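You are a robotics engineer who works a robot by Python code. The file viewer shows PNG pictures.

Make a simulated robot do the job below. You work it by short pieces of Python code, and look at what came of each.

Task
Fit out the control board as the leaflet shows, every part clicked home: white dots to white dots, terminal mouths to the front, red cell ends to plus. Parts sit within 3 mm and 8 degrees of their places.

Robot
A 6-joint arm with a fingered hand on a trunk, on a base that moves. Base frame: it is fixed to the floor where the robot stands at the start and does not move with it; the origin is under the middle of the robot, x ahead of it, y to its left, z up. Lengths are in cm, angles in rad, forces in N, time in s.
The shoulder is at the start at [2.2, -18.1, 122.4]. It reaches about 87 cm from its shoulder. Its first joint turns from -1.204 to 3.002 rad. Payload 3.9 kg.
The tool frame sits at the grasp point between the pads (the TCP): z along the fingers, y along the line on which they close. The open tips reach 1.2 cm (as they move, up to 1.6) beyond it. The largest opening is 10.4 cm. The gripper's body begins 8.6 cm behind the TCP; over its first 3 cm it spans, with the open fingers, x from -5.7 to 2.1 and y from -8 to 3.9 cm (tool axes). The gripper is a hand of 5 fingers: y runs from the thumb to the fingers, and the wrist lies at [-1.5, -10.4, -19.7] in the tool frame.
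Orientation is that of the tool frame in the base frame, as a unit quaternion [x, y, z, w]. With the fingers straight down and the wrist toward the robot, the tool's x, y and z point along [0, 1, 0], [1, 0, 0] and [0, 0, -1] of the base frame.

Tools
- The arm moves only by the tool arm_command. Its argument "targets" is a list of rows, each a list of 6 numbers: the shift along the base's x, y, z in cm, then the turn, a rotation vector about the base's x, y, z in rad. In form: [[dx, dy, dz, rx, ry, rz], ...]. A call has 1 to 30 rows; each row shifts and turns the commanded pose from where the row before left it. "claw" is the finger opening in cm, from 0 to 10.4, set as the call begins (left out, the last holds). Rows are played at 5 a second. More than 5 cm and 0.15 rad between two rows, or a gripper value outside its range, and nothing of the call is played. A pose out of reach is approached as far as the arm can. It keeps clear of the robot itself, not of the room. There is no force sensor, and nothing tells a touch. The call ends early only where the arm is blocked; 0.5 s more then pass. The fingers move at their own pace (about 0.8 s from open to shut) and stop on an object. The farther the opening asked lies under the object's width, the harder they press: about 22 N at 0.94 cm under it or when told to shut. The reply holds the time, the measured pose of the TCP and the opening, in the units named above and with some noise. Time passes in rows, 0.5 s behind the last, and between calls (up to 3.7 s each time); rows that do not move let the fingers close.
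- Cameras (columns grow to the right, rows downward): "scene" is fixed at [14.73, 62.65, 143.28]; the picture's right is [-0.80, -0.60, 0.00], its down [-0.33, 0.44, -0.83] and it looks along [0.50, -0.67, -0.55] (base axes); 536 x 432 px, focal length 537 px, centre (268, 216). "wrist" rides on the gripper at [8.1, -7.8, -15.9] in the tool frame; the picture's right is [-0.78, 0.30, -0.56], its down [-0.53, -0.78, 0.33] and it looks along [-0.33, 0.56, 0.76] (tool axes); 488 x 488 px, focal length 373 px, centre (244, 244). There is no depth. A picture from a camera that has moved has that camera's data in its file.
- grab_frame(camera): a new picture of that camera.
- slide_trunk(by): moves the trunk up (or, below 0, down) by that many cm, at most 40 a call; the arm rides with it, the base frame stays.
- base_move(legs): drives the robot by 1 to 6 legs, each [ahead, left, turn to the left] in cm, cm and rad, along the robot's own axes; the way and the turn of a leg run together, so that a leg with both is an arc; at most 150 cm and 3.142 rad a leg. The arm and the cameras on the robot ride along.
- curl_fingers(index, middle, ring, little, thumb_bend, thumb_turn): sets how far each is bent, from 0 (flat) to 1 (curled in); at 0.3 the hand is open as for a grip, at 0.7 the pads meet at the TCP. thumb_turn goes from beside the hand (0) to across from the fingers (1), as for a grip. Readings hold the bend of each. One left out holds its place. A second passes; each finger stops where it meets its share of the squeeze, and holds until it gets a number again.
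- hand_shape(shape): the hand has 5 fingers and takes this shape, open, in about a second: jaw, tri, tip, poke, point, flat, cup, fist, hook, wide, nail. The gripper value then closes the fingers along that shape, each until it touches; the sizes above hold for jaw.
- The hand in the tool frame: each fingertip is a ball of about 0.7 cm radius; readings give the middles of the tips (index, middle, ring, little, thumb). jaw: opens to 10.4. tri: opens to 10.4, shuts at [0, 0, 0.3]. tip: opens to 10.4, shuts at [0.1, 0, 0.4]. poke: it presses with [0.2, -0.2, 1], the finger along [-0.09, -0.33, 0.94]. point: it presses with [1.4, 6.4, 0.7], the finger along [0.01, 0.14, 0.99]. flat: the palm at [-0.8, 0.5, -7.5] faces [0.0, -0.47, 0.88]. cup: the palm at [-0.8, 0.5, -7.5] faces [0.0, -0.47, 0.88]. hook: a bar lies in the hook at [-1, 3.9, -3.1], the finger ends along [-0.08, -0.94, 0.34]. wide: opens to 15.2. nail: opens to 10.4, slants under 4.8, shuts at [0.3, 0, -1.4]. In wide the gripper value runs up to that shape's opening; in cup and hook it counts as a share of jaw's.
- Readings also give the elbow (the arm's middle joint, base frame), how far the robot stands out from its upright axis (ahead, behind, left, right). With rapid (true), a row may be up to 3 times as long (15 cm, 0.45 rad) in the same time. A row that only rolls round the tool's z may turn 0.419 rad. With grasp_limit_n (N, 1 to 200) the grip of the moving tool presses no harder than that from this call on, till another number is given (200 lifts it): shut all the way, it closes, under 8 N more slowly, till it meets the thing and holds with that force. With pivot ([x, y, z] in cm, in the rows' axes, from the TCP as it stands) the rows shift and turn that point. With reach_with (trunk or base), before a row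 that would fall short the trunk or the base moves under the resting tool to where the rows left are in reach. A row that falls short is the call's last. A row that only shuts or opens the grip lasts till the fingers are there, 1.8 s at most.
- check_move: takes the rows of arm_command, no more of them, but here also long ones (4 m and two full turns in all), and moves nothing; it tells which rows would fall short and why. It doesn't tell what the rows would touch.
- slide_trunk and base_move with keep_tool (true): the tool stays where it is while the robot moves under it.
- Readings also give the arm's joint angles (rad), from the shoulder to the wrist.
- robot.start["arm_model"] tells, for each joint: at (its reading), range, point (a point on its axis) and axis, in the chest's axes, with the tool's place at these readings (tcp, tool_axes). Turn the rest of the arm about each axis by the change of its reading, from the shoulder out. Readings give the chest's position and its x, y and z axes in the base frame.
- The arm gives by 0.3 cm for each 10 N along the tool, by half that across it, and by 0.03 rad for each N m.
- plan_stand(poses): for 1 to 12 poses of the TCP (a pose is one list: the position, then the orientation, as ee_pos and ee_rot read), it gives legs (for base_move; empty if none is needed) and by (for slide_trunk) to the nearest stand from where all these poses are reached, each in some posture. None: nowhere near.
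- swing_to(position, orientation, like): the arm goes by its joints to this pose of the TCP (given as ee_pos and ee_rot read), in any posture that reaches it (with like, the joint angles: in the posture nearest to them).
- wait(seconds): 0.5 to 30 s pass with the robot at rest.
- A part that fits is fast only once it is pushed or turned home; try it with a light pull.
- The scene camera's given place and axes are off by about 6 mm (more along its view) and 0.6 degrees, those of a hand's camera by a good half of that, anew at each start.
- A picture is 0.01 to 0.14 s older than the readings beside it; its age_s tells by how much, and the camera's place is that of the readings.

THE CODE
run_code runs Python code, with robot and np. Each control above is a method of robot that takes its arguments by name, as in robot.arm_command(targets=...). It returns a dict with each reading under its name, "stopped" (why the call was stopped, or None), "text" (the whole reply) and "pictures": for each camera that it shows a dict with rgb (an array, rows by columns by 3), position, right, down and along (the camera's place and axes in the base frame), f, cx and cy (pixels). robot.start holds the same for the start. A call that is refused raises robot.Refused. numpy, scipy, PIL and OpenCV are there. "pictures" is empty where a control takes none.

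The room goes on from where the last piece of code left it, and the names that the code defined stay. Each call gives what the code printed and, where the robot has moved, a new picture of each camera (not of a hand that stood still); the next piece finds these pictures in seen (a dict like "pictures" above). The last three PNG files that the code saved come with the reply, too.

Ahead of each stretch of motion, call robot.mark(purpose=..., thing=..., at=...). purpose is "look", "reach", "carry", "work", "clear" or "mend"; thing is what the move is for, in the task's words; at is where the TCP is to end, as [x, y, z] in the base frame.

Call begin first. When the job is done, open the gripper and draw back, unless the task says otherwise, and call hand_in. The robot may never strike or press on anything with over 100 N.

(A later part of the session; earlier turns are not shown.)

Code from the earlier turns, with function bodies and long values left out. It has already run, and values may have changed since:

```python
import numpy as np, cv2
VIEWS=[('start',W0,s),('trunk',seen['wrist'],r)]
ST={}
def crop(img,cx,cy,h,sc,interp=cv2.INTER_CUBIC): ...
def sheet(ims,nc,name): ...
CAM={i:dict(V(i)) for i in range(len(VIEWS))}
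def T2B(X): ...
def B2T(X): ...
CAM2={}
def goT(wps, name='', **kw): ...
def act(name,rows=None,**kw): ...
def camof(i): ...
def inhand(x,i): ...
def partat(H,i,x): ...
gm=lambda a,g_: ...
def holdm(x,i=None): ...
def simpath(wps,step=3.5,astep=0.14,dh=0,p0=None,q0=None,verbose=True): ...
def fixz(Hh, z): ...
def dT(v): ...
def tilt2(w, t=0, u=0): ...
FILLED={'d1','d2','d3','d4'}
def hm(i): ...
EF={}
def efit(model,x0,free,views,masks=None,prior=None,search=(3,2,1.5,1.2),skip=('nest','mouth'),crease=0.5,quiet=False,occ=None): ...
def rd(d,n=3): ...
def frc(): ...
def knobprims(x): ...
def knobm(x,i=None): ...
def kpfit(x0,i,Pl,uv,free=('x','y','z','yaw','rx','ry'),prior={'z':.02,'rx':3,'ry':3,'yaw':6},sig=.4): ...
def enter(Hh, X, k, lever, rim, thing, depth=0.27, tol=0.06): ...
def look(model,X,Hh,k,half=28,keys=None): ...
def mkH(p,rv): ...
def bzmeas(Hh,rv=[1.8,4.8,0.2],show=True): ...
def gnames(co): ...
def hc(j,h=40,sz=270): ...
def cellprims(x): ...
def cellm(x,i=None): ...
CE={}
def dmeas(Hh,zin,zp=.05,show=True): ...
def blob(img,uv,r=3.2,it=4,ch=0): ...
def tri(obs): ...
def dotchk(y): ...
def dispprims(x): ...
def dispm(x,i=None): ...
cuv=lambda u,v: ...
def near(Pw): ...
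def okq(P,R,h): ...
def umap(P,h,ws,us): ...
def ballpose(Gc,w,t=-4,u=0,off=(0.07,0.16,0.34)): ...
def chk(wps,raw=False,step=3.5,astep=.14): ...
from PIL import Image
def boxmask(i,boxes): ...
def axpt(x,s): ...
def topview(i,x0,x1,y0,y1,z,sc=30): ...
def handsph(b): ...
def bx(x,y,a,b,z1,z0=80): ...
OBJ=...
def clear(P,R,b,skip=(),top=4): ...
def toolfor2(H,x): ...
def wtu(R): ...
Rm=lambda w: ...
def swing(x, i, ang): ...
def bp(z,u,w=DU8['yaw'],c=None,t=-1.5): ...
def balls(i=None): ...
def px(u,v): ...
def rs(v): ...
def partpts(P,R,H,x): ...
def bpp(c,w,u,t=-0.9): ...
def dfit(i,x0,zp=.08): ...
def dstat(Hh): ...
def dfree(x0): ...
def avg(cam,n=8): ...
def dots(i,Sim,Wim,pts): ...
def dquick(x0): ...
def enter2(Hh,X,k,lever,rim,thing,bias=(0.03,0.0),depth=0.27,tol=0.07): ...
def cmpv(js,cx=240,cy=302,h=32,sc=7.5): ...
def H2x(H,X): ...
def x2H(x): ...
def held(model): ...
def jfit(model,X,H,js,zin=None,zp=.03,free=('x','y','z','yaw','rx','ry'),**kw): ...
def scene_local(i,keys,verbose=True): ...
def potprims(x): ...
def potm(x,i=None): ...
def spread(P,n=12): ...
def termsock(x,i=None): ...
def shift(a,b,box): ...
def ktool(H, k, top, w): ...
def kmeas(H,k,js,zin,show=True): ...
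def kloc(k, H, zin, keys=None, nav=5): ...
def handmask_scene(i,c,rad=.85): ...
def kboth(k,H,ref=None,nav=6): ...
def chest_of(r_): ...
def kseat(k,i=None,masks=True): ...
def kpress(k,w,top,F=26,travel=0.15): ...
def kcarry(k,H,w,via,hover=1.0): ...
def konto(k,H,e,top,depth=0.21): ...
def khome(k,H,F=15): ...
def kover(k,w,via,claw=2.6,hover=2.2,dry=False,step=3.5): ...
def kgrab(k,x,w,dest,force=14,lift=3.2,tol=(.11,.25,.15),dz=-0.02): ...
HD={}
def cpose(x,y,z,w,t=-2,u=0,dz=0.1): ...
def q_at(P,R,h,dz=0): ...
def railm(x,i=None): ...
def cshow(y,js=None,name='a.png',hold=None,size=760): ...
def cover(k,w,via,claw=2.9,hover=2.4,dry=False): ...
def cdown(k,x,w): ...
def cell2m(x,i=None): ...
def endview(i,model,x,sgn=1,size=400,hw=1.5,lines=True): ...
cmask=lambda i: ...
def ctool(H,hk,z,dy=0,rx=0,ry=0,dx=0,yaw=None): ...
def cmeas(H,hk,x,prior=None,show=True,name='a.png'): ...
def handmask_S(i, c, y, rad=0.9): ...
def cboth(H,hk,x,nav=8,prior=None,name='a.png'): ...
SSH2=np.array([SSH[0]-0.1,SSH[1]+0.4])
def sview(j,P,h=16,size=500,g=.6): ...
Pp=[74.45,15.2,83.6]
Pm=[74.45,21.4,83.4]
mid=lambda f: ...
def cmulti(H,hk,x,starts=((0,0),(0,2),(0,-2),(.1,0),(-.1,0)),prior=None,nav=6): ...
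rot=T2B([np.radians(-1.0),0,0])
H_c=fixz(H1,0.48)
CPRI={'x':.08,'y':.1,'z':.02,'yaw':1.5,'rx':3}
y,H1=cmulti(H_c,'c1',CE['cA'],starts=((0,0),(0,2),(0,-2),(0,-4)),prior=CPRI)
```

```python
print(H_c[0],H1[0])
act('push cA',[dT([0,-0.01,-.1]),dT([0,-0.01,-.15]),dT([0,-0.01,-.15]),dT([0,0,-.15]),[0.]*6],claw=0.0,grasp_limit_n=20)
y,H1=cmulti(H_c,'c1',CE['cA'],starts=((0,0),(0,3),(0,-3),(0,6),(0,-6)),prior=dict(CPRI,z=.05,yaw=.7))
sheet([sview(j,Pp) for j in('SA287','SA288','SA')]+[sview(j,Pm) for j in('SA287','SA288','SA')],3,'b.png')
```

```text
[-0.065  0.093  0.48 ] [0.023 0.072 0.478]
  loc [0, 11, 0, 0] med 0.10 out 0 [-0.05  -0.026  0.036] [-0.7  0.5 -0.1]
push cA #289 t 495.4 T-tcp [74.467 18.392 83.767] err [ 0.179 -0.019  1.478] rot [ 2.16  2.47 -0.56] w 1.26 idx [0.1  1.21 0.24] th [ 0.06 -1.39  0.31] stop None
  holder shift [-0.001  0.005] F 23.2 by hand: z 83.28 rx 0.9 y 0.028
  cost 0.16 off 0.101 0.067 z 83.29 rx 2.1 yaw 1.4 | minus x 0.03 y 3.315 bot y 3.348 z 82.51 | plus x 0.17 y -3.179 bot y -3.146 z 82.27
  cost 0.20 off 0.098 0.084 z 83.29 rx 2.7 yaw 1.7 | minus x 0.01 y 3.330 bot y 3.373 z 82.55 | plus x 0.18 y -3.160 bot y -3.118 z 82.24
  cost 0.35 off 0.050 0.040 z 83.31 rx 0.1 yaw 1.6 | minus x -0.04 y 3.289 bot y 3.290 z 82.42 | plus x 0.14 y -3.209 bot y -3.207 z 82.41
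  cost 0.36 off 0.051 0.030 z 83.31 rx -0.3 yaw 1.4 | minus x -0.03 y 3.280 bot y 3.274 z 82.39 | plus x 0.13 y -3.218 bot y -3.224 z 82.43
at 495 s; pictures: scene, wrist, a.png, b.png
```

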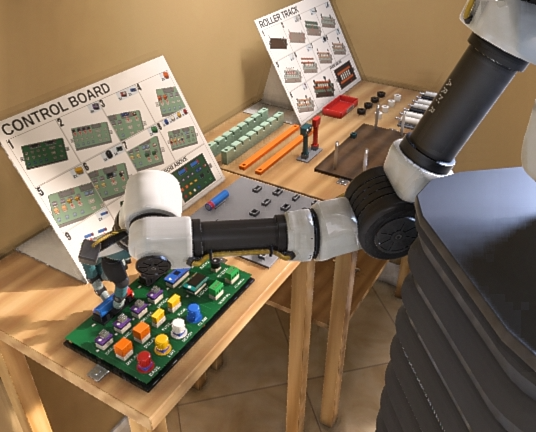

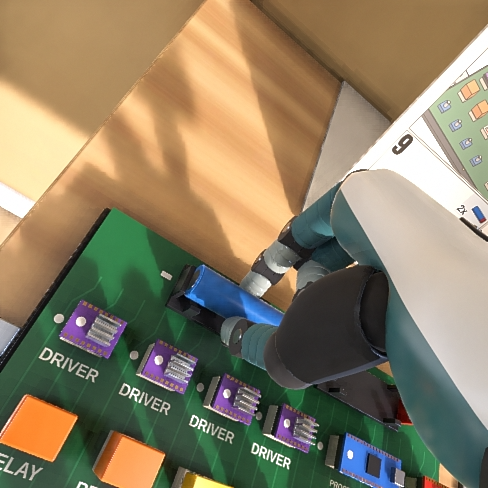

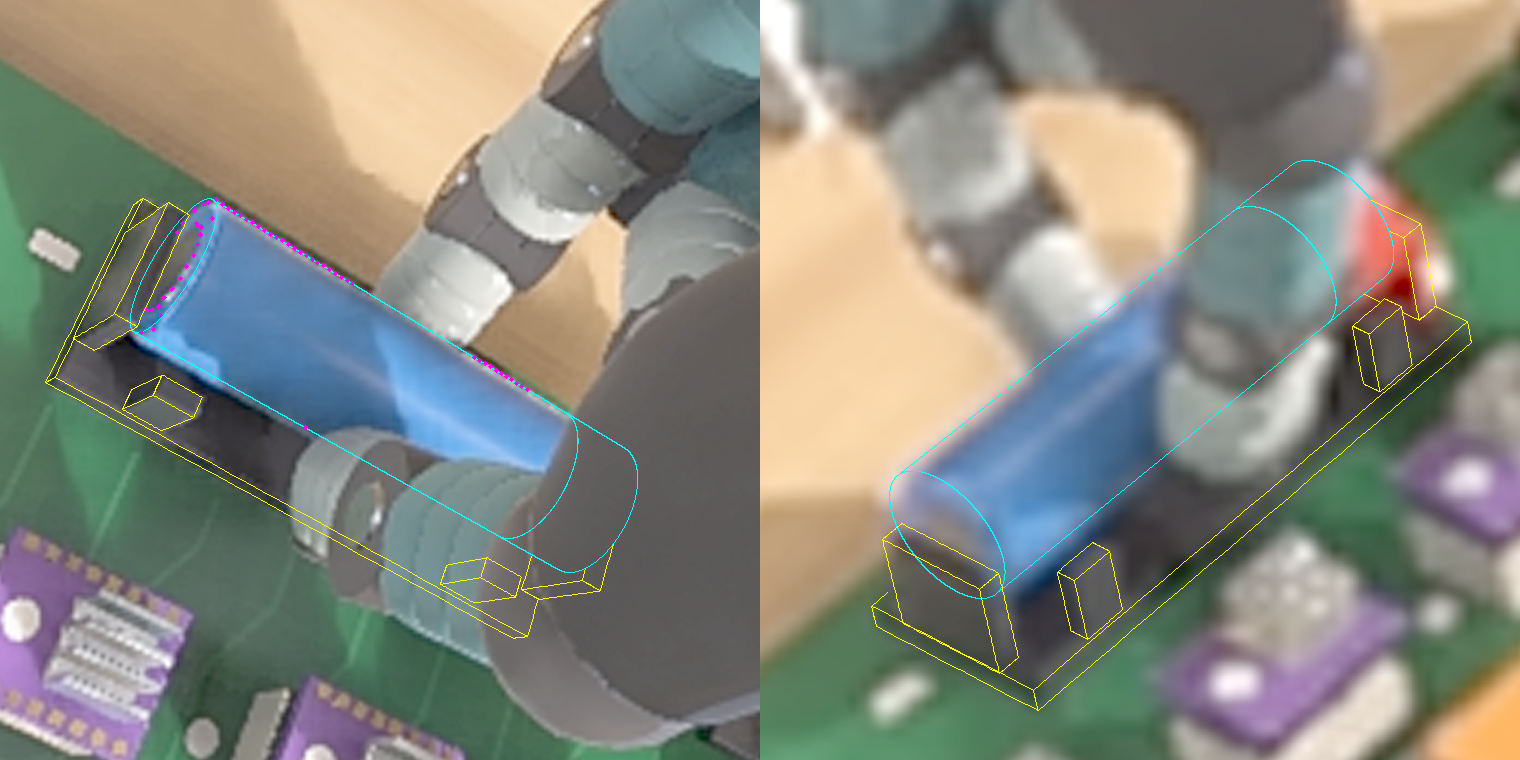

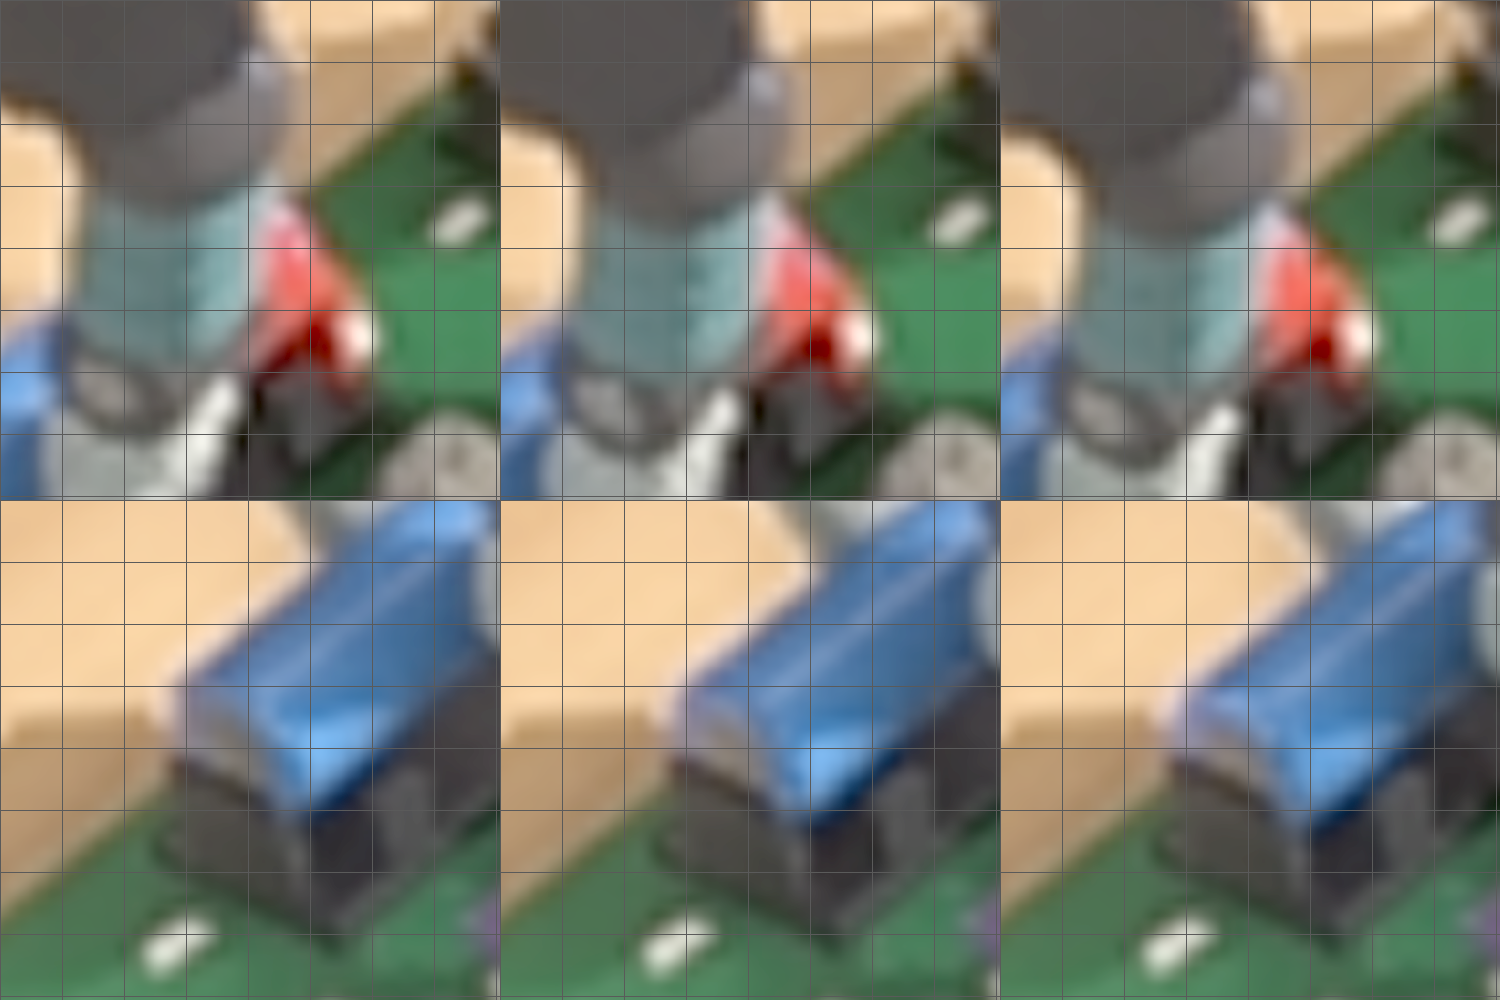

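```python
a=crop(CAM[276]['rgb'],240,60,62,8);b=crop(CAM[280]['rgb'],240,70,62,8)
sheet([gm(a,.7),gm(b,.7)],2,'a.png')
print([ (j,VIEWS[j][0]) for j in range(60,110)])
```

```text
[(60, 'press d1'), (61, 'pull d1'), (62, 'clear d1'), (63, 'over d3'), (64, 'press d3'), (65, 'press d4'), (66, 'to proc'), (67, 'turn'), (68, 'at proc'), (69, 'lift proc'), (70, 'near proc'), (71, 'align proc'), (72, 'nudge proc'), (73, 'look'), (74, 'nudge proc'), (75, 'enter proc'), (76, 'slide proc'), (77, 'open proc'), (78, 'level proc'), (79, 'level proc'), (80, 'press proc'), (81, 'relift proc'), (82, 'look'), (83, 'over proc'), (84, 'poke'), (85, 'poke proc'), (86, 'drag proc'), (87, 'press proc'), (88, 'clear proc'), (89, 'over radio'), (90, 'at radio'), (91, 'lift radio'), (92, 'near radio'), (93, 'align radio'), (94, 'enter radio'), (95, 'slide radio'), (96, 'reseat radio'), (97, 'poke'), (98, 'right radio'), (99, 'press radio'), (100, 'relift radio'), (101, 'level radio'), (102, 'press radio'), (103, 'rehover radio'), (104, 'tip'), (105, 'at radio'), (106, 'upright radio'), (107, 'level radio'), (108, 'press radio'), (109, 'clear radio')]
at 495 s; pictures: a.png
```

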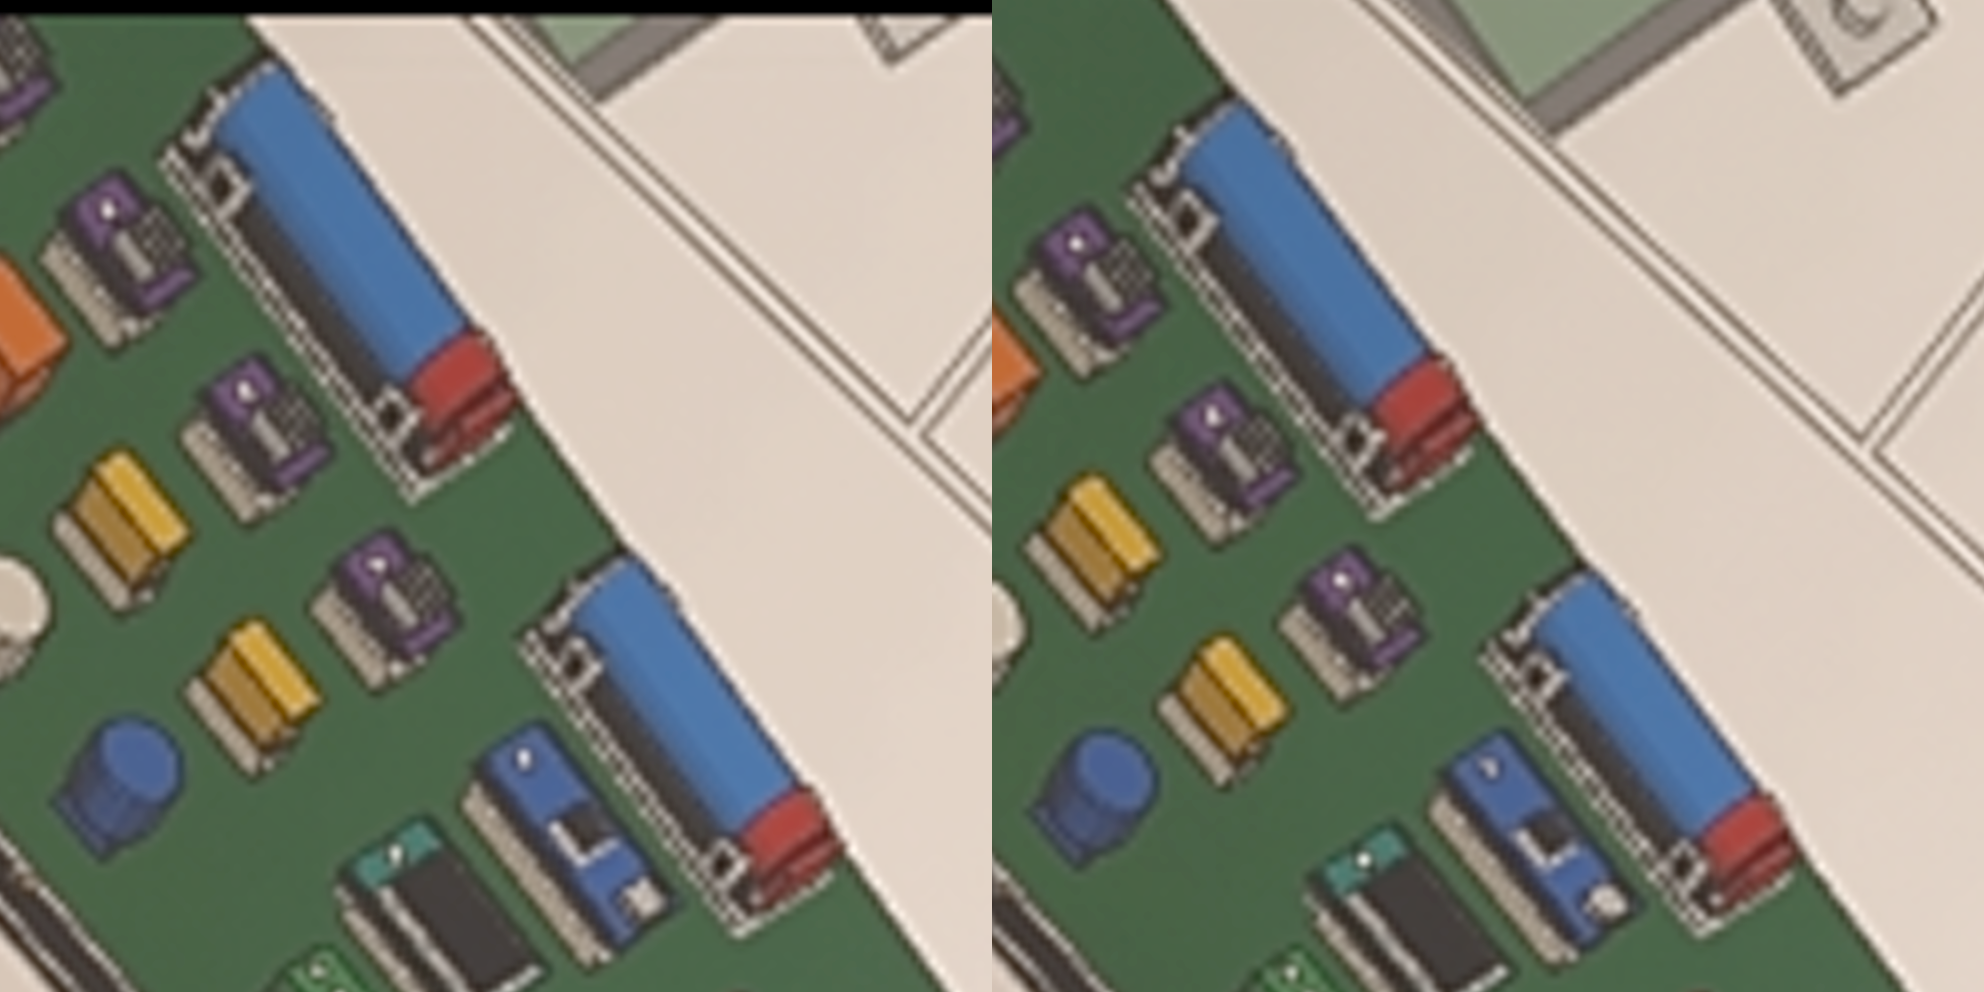

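```python
act('push cA',[dT([-0.02,-0.01,-.14]),dT([-0.01,-0.01,-.14]),dT([0,0,-.12]),[0.]*6])
def cseat(hk,x,flip=False,nav=6,zs=(82.8,83.1,83.4),rxs=(0,4,-4),masks=True):
    i=ST['i'];m=cmask(i) if masks else hm(i);Wav=avg('wrist',nav);CAM2['WA']=dict(CAM[i],rgb=np.clip(Wav+.5,0,255).astype(np.uint8));out=[]
    y0=dict(x,x=HD[hk]['x'],y=HD[hk]['y'],z=83.0,rx=0,ry=0,yaw=HD[hk]['yaw'],r=.89)
    hh=efit(holdm,HD[hk],['x','y'],['WA'],masks={'WA':m},search=(1.5,1.2,1),occ=[(cell2m,y0)],quiet=True);d=np.array([hh['x']-HD[hk]['x'],hh['y']-HD[hk]['y'],0]);CAM2['WA']['position']=CAM[i]['position']-T2B(d)
    Sav=avg('scene',nav);CAM2['SA']=c=dict(camof('S%d'%i),rgb=np.clip(Sav+.5,0,255).astype(np.uint8));c['cx'],c['cy']=CAM['S']['cx']+SSH2[0],CAM['S']['cy']+SSH2[1];CAM2['SA%d'%i]=c;CAM2['WA%d'%i]=CAM2['WA']
    for z_ in zs:
        for r_ in rxs:
            t_=efit(cell2m,dict(y0,z=z_,rx=r_),['x','y','z','yaw','rx'],['WA'],masks={'WA':m},prior={'x':.012,'y':.03,'z':.5,'yaw':.3,'rx':5},search=(3,2,1.5,1.2,1),occ=[(holdm,HD[hk])],quiet=True)
            n=sum((ob[5]**2).sum() for ob in EF['ob']);out.append((t_['cost']+8/max(n,1),t_,EF['ob'],n))
    out.sort(key=lambda a:a[0]);print('  holder shift',np.round(d[:2],3),'F %.1f'%frc())
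    for c_,y2,_,n in out[:4]:print('  cost %.2f n %d off %.3f %.3f z %.2f rx %.1f yaw %.1f'%(c_,n,y2['x']-HD[hk]['x'],y2['y']-HD[hk]['y'],y2['z'],y2['rx'],y2['yaw']-HD[hk]['yaw']))
    y2=out[0][1];EF['ob']=out[0][2];cshow(y2,['WA','SA'],hold=HD[hk]);return y2
y=cseat('c1',CE['cA'])
sheet([sview(j,Pp) for j in('SA288','SA289','SA')]+[sview(j,Pm) for j in('SA288','SA289','SA')],3,'b.png')
```

```text
loc [0, 11, 0, 0] med 0.09 out 0 [-0.048 -0.053  0.026] [-0.5  0.5  0.3]
push cA #290 t 496.3 T-tcp [74.45  18.387 83.25 ] err [ 0.192 -0.004  1.361] rot [ 2.11  2.47 -0.63] w 1.27 idx [0.1  1.21 0.24] th [ 0.06 -1.39  0.31] stop None
  holder shift [ 0.002 -0.002] F 19.3
  cost 0.44 n 52 off 0.004 0.048 z 83.54 rx -0.3 yaw -0.2
  cost 0.46 n 49 off 0.004 0.047 z 83.54 rx -0.2 yaw -0.2
  cost 0.47 n 76 off -0.005 0.034 z 82.92 rx -0.6 yaw 0.0
  cost 0.47 n 76 off -0.006 0.035 z 82.92 rx -0.6 yaw 0.0
at 496 s; pictures: scene, wrist, a.png, b.png
```

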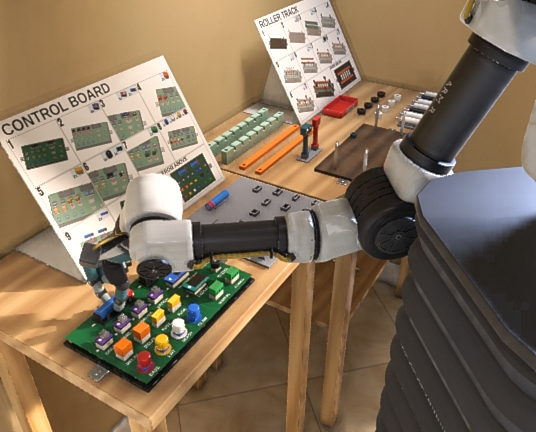

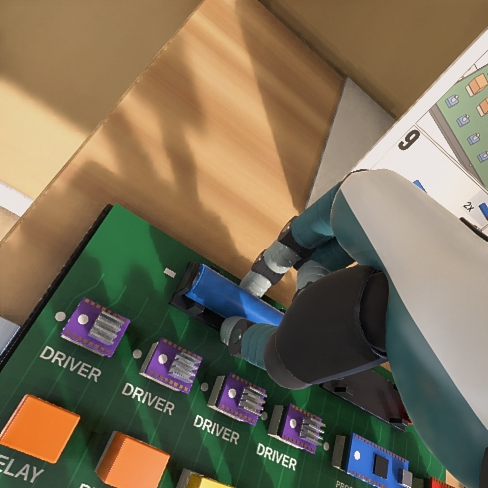

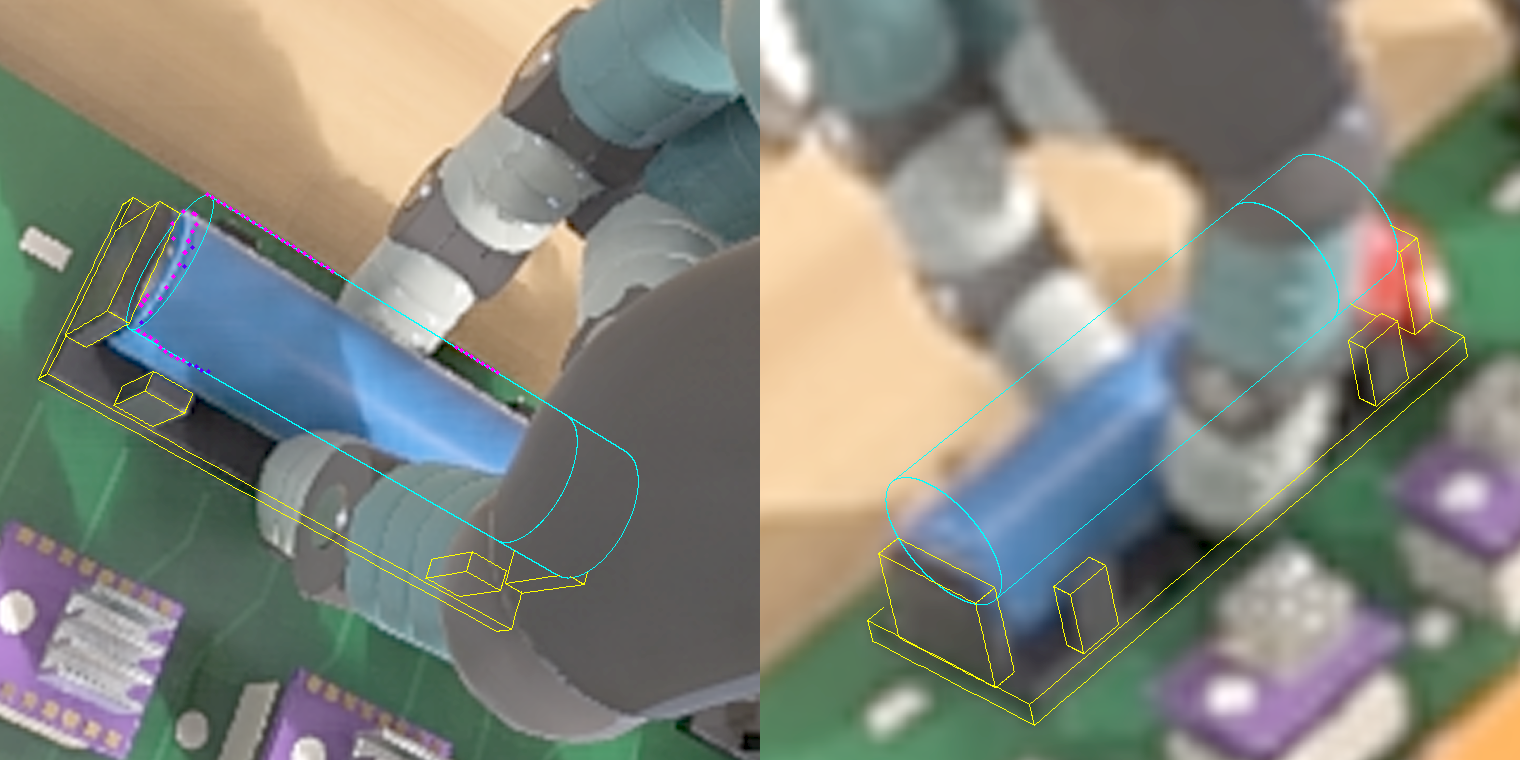

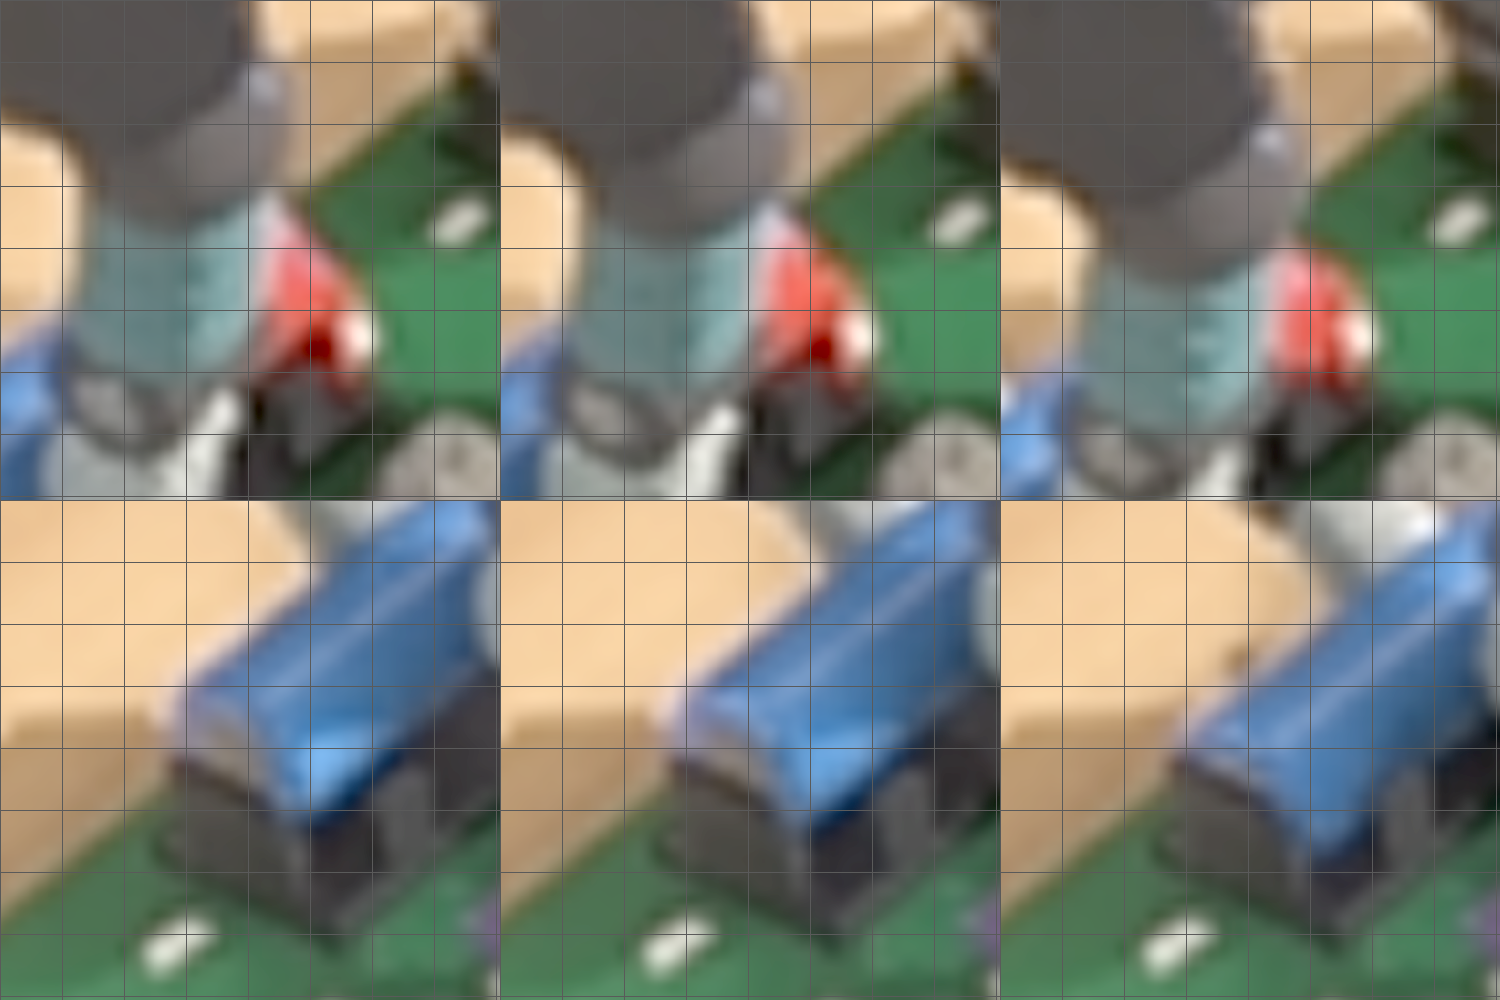

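```python
i=ST['i'];ims=[]
for z_ in(82.79,82.95):
    t_=dict(CE['cA'],x=HD['c1']['x'],y=HD['c1']['y']+.03,z=z_,rx=0,ry=0,yaw=-.33,r=.9,L=3.24);EF['ob']=[]
    cshow(t_,['WA'],name='c.png',hold=HD['c1']);ims.append(np.array(Image.open('c.png'))[130:560,20:600])
import os;os.remove('c.png')
sheet([cv2.resize(a,None,fx=1.4,fy=1.4,interpolation=cv2.INTER_CUBIC) for a in ims],2,'a.png')
t_=efit(cell2m,dict(t_,z=82.82),['x','y','z','r','rx'],['WA'],masks={'WA':cmask(i)},prior={'x':.012,'y':.03,'z':.5,'r':.05,'rx':5},search=(1.5,1.2,1),occ=[(holdm,HD['c1'])])
```

```text
E: x=74.469(0.01) y=18.339(0.01) z=82.871(0.03) r=0.915(0.00) rx=0.532(0.34) cost 0.08 n 85
at 496 s; pictures: a.png
```

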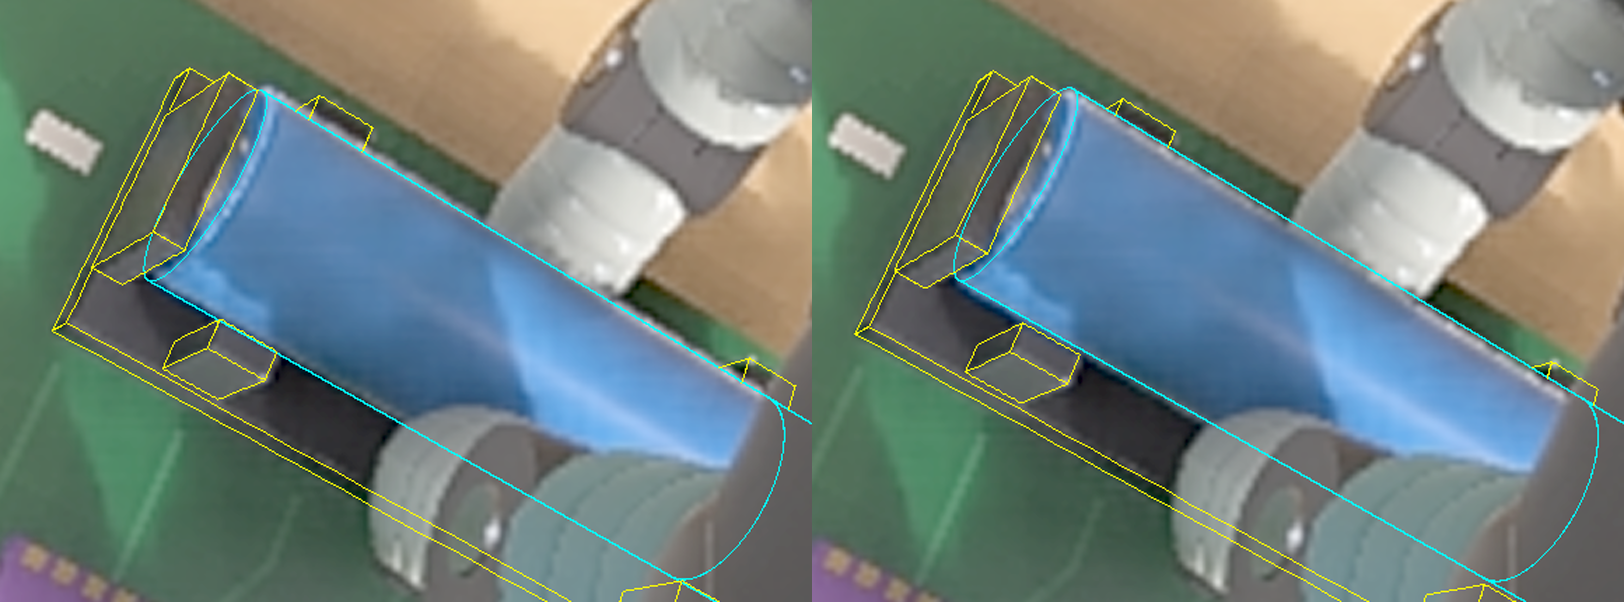

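```python
robot.mark(purpose='clear',thing='cell',at=(ST['p']+[0,0,3.0]).tolist())
robot.arm_command(targets=[[0,0,.45,0,0,0]]);ST['cp']=ST['cp']+[0,0,.45]
r=act('off cA',[[0,0,.05,0,0,0],[0,0,.5,0,0,0],[0,0,1.1,0,0,0],[0,0,1.4,0,0,0]],claw=2.1)
FILLED.add('c1');OBJ['cA']=('cap',np.array([74.47,20.7,82.8]),np.array([74.47,15.9,82.8]),OBJ['cA'][3])
i=ST['i'];t_=efit(cell2m,dict(t_,z=82.82,r=.9,x=HD['c1']['x'],y=HD['c1']['y']),['x','y','z','r','rx'],[i],masks={i:cmask(i)},prior={'x':.012,'y':.03,'z':.5,'r':.05,'rx':5},search=(2,1.5,1.2,1),occ=[(holdm,HD['c1'])])
scene_local(i,[]);cshow(t_,[i,'S%d'%i],hold=HD['c1'])
```

```text
loc [2, 13, 0, 0] med 0.09 out 0 [-0.022  0.022  0.03 ] [-0.5  0.2 -0.2]
off cA #291 t 498.7 T-tcp [74.324 18.298 86.096] err [ 0.067 -0.093  0.707] rot [ 2.04  2.78 -0.64] w 2.11 idx [0.02 1.7  0.38] th [ 0.04 -1.9   0.27] stop None
  E: x=74.472(0.01) y=18.332(0.01) z=82.880(0.03) r=0.921(0.00) rx=0.795(0.27) cost 0.09 n 134
at 499 s; pictures: scene, wrist, a.png
```

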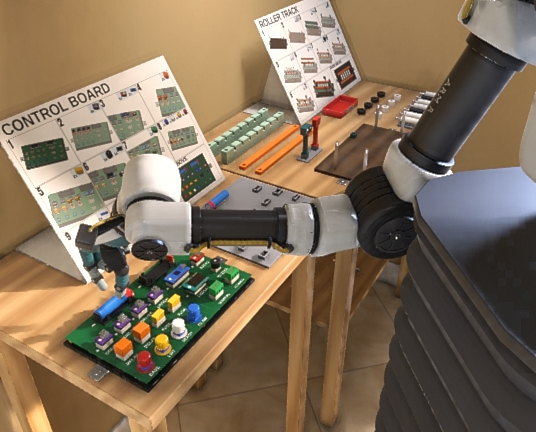

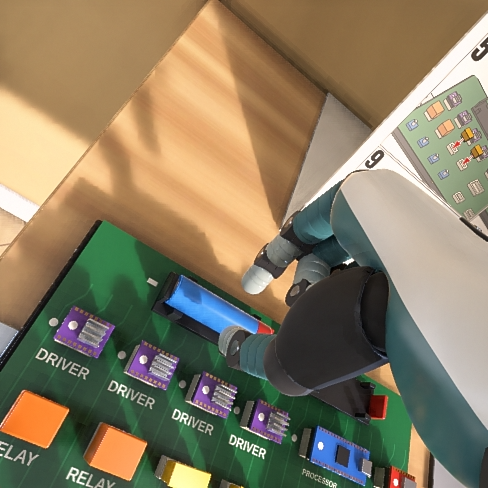

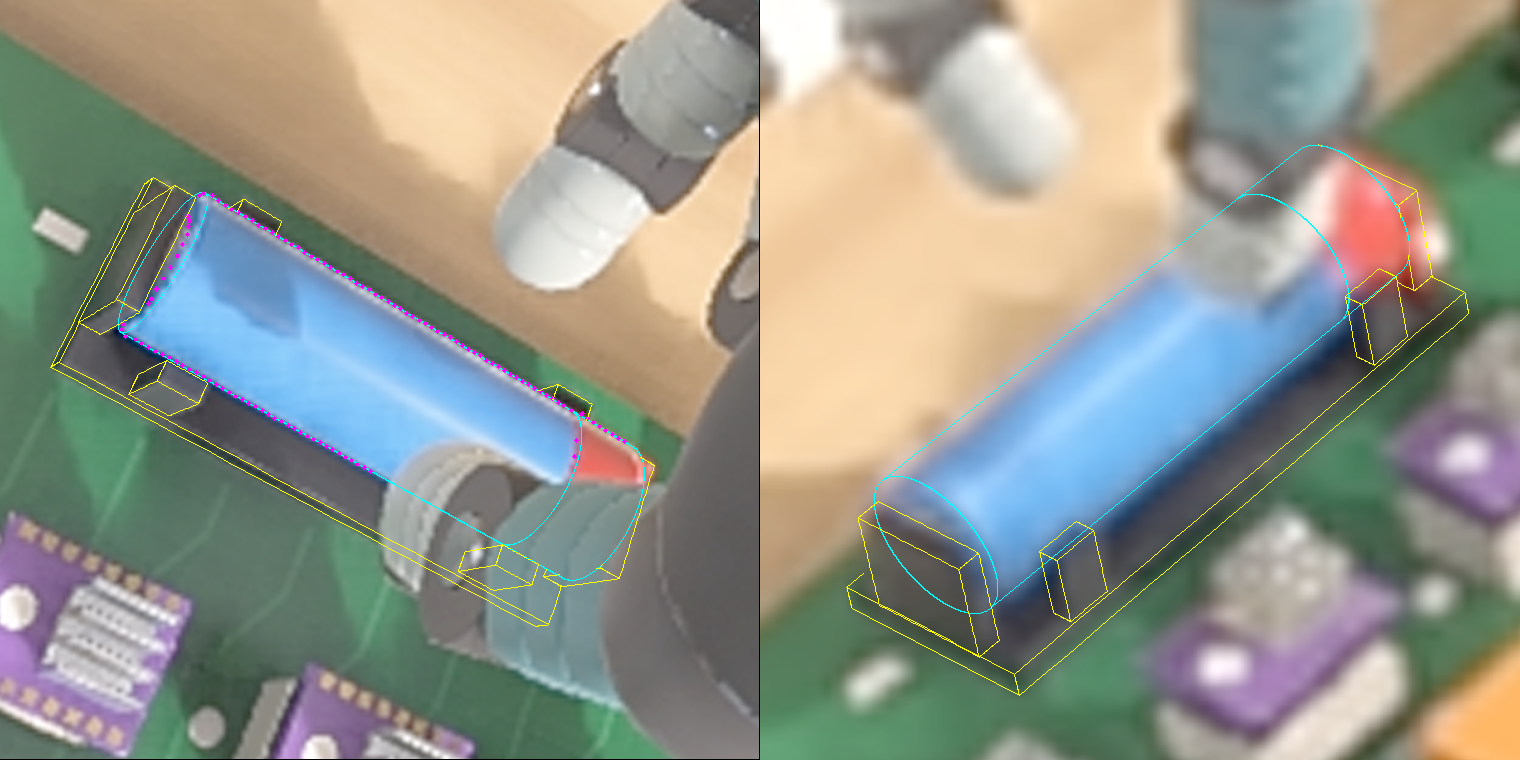

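```python
def cover(k,w,via,claw=2.9,hover=2.4,dry=False):
    GP=cpose(CE[k]['x'],CE[k]['y'],81.355,w,dz=.12);wps=via+[(GP[0]+[0,0,hover],GP[1])];Q=simpath(wps+[GP]);print(chk(wps+[GP]))
    if dry or Q is None:return
    robot.mark(purpose='reach',thing='cell',at=T2B(GP[0]).tolist())
    goT(wps,'over '+k,claw=claw,extra=1,astep=.14)
    i=ST['i'];y=efit(cell2m,CE[k],['x','y','yaw'],[i],masks={i:cmask(i)},search=(2,1.5,1.2,1));cshow(y);return y
CE['cB'].update(x=79.41,y=-17.39,yaw=179.7)
via=[(np.array([74.6,13.5,86.6]),tilt2(-.5,2,1)),(np.array([78.5,-12.5,85.7]),tilt2(-.3,-1.5,0))]
cB_=cover('cB',-0.3,via)
```

```text
rows 13 sig 0.21 lim 0.51 body 0.24 maxstep 0.10 end [-0.331  0.881  1.312  0.368 -0.543  0.925]
(13, 'every row is in reach')
  loc [30, 0, 0, 0] med 0.10 out 0 [-0.002 -0.025  0.038] [-0.2  0.6  0.5]
over cB #292 t 501.7 T-tcp [ 79.131 -17.507  84.347] err [-0.03  -0.161  0.846] rot [-0.07 -1.77 -0.36] w 2.88 idx [0.01 2.12 0.42] th [ 0.07 -2.16  0.28] stop None
  E: x=79.430(0.01) y=-17.395(0.01) yaw=179.529(0.14) cost 0.34 n 152
at 502 s; pictures: scene, wrist, a.png
```

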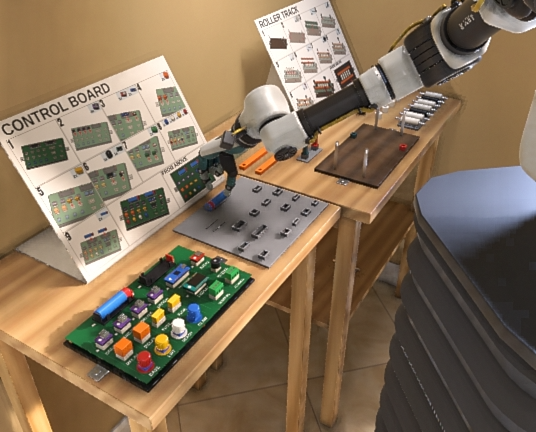

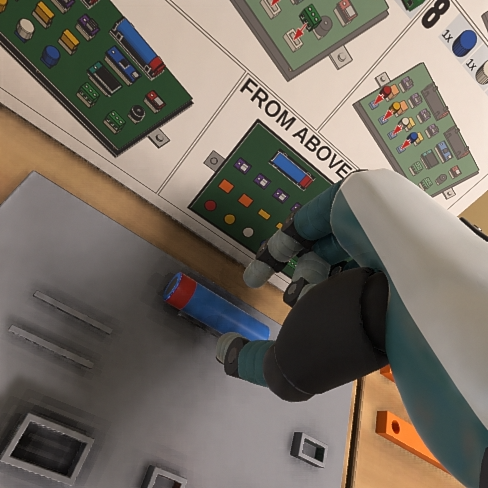

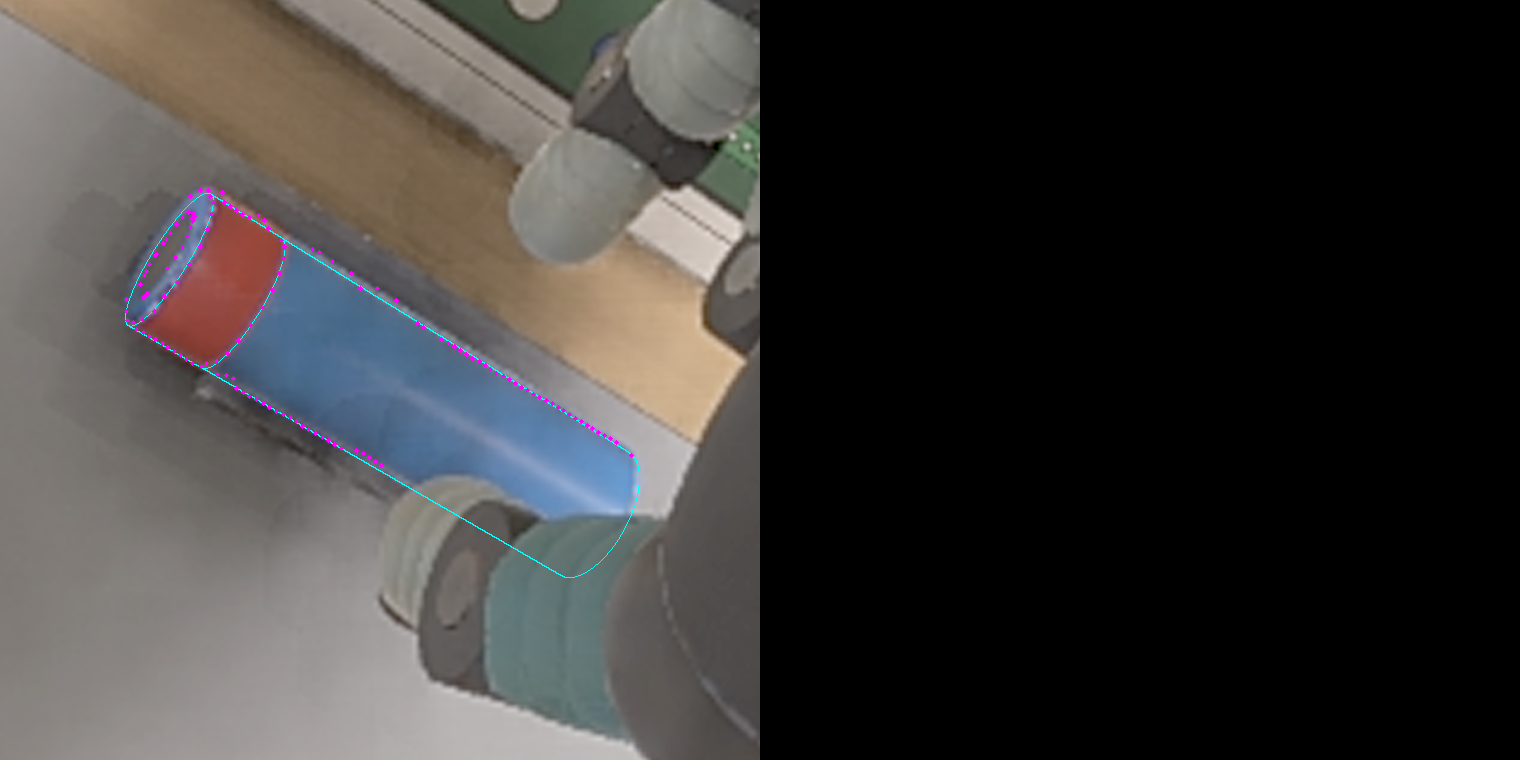

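```python
d0=B2T(ST['p'])[2]-81.86
act('at cB',[dT([0.02,-0.02,-d0*.3]),dT([0.02,0,-d0*.32]),dT([0,0,-d0*.24]),dT([0,0,-d0*.14]),[0.]*6])
i=ST['i'];y=efit(cell2m,CE['cB'],['x','y','yaw'],[i],masks={i:cmask(i)},prior={'x':.05,'y':.05,'yaw':.3},search=(2,1.5,1.2,1));cshow(y,[i])
H_c0=inhand(y,i);print('  cell in tool',H_c0[0],'balls',balls())
```

```text
loc [20, 0, 0, 0] med 0.09 out 0 [ 0.006  0.011 -0.014] [-0.3  0.3  0.8]
at cB #293 t 503.5 T-tcp [ 79.254 -17.47   81.782] err [ 0.053 -0.104  0.767] rot [-0.09 -1.69 -0.4 ] w 2.87 idx [0.01 2.12 0.42] th [-0.05 -2.3   0.25] stop None
  E: x=79.422(0.01) y=-17.391(0.01) yaw=179.288(0.17) cost 0.44 n 151
  cell in tool [0.08  0.154 0.432] balls [array([ 81.56, -17.43,  81.43]), array([ 77.13, -17.46,  81.47])]
at 503 s; pictures: scene, wrist, a.png
```

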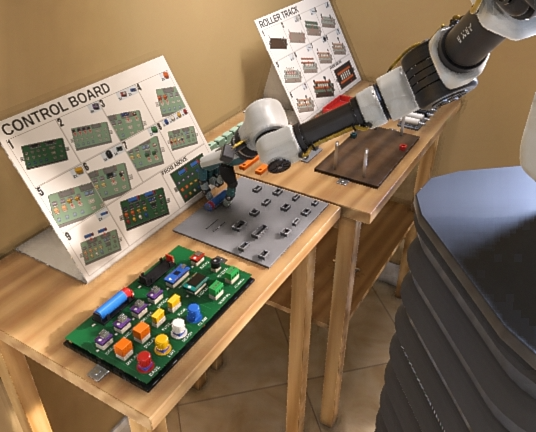

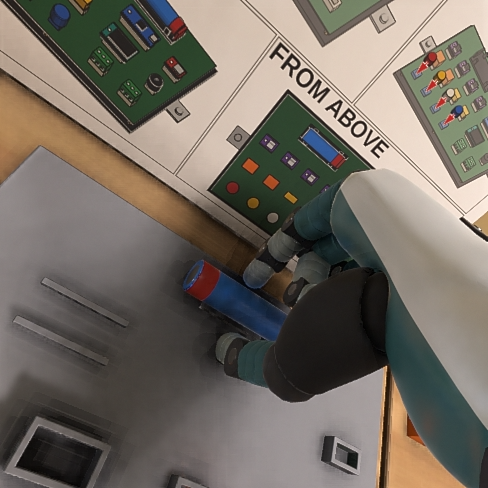

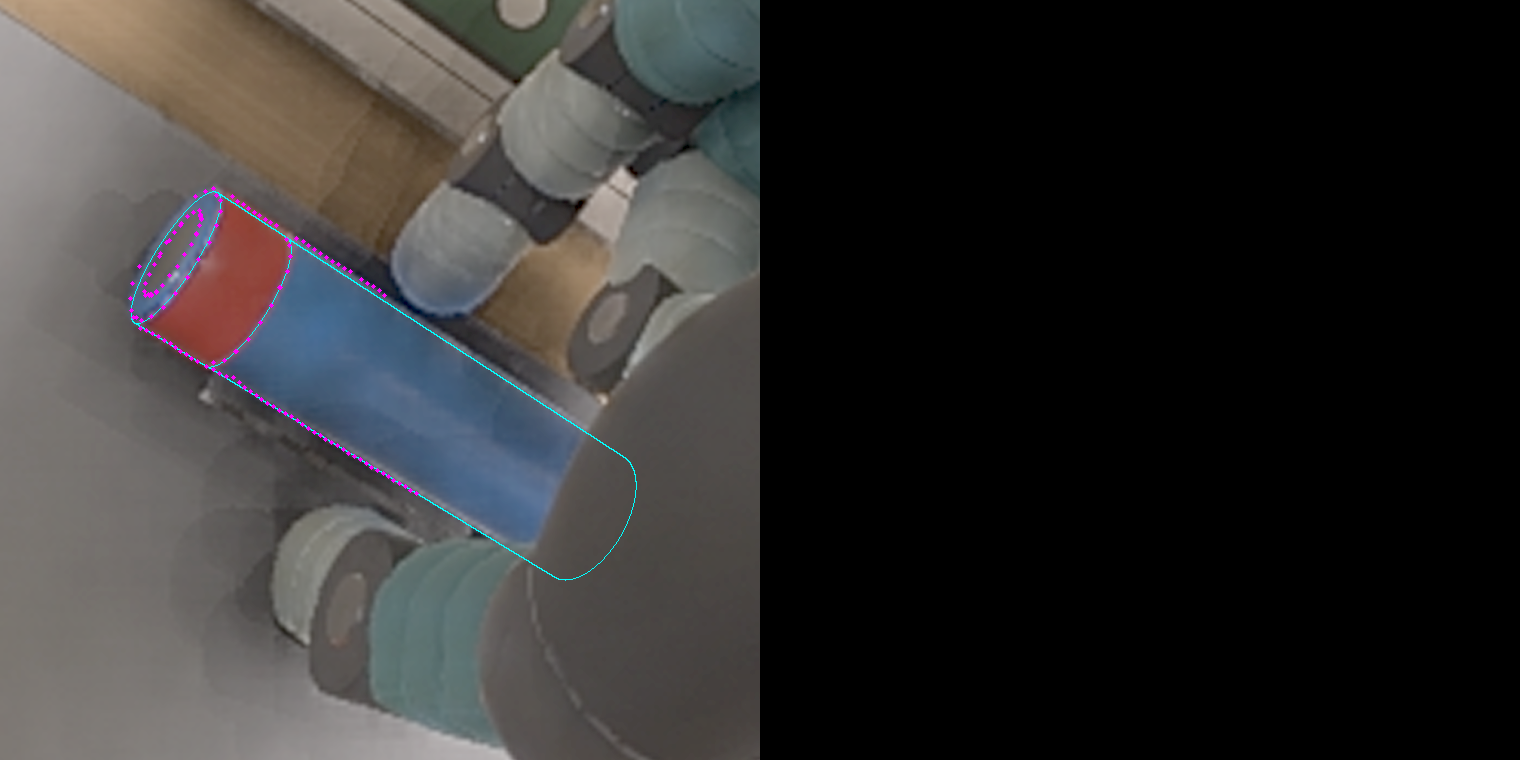

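```python
robot.mark(purpose='carry',thing='cell',at=T2B([HD['c2']['x']+.15,HD['c2']['y'],83.25]).tolist())
r=act('pinch cB',[[0.]*6],claw=0.0,grasp_limit_n=12)
i=ST['i'];y=efit(cell2m,CE['cB'],['x','y','yaw'],[i],masks={i:cmask(i)},prior={'x':.1,'y':.1,'yaw':2},search=(2,1.5,1.2,1));H_c0=inhand(y,i);print('  cell in tool',H_c0[0],'balls',balls())
f=np.array(r['fingertips'])
if 2.4<f[0,1]-f[4,1]<2.95:
    r=act('lift cB',[[0,0,.3,0,0,0],[0,0,.7,0,0,0],[0,0,1.2,0,0,0],[0,0,1.3,0,0,0]])
    i=ST['i'];y0=partat(H_c0,i,CE['cB']);print(rd(y0))
    y=efit(cell2m,y0,['x','y','z','yaw','rx'],[i],masks={i:cmask(i)},prior={'x':.1,'y':.1,'z':.02,'yaw':2,'rx':1.5},search=(2,1.5,1.2,1));scene_local(i,[]);cshow(y,[i,'S%d'%i])
    H_c=inhand(y,i);print('  cell in tool',H_c[0],'balls',balls())
```

```text
loc [20, 0, 0, 0] med 0.10 out 0 [0.011 0.023 0.12 ] [ 1.5 -0.7 -0.5]
pinch cB #294 t 505.0 T-tcp [ 79.35  -17.443  81.757] err [ 0.149 -0.077  0.743] rot [-0.15 -1.67 -0.45] w 1.33 idx [0.09 1.35 0.4 ] th [ 0.06 -1.34  0.28] stop None
  E: x=79.507(0.01) y=-17.354(0.01) yaw=181.230(0.18) cost 0.48 n 144
  cell in tool [0.092 0.144 0.406] balls [array([ 80.88, -17.32,  81.4 ]), array([ 78.19, -17.32,  81.44])]
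  loc [29, 0, 0, 0] med 0.11 out 0 [-0.065  0.034  0.001] [ 0.5  0.1 -0.5]
lift cB #295 t 506.4 T-tcp [ 79.293 -17.38   85.289] err [ 0.092 -0.015  0.775] rot [-0.12 -1.72 -0.41] w 1.33 idx [0.09 1.35 0.4 ] th [ 0.06 -1.34  0.28] stop None
{'z': 84.887, 'rx': -0.029, 'ry': 0.051, 'r': 0.875, 'L': 3.215, 'red': 1.0, 'x': 79.45, 'y': -17.291, 'yaw': -178.73, 'cost': 0.254, 'rd': 0.575, 'dh': 0.02}
  E: x=79.390(0.01) y=-17.248(0.02) z=84.894(0.02) yaw=-178.006(0.37) rx=-0.789(0.63) cost 0.42 n 140
  cell in tool [0.134 0.083 0.397] balls [array([ 80.83, -17.25,  84.93]), array([ 78.13, -17.26,  84.97])]
at 506 s; pictures: scene, wrist, a.png
```

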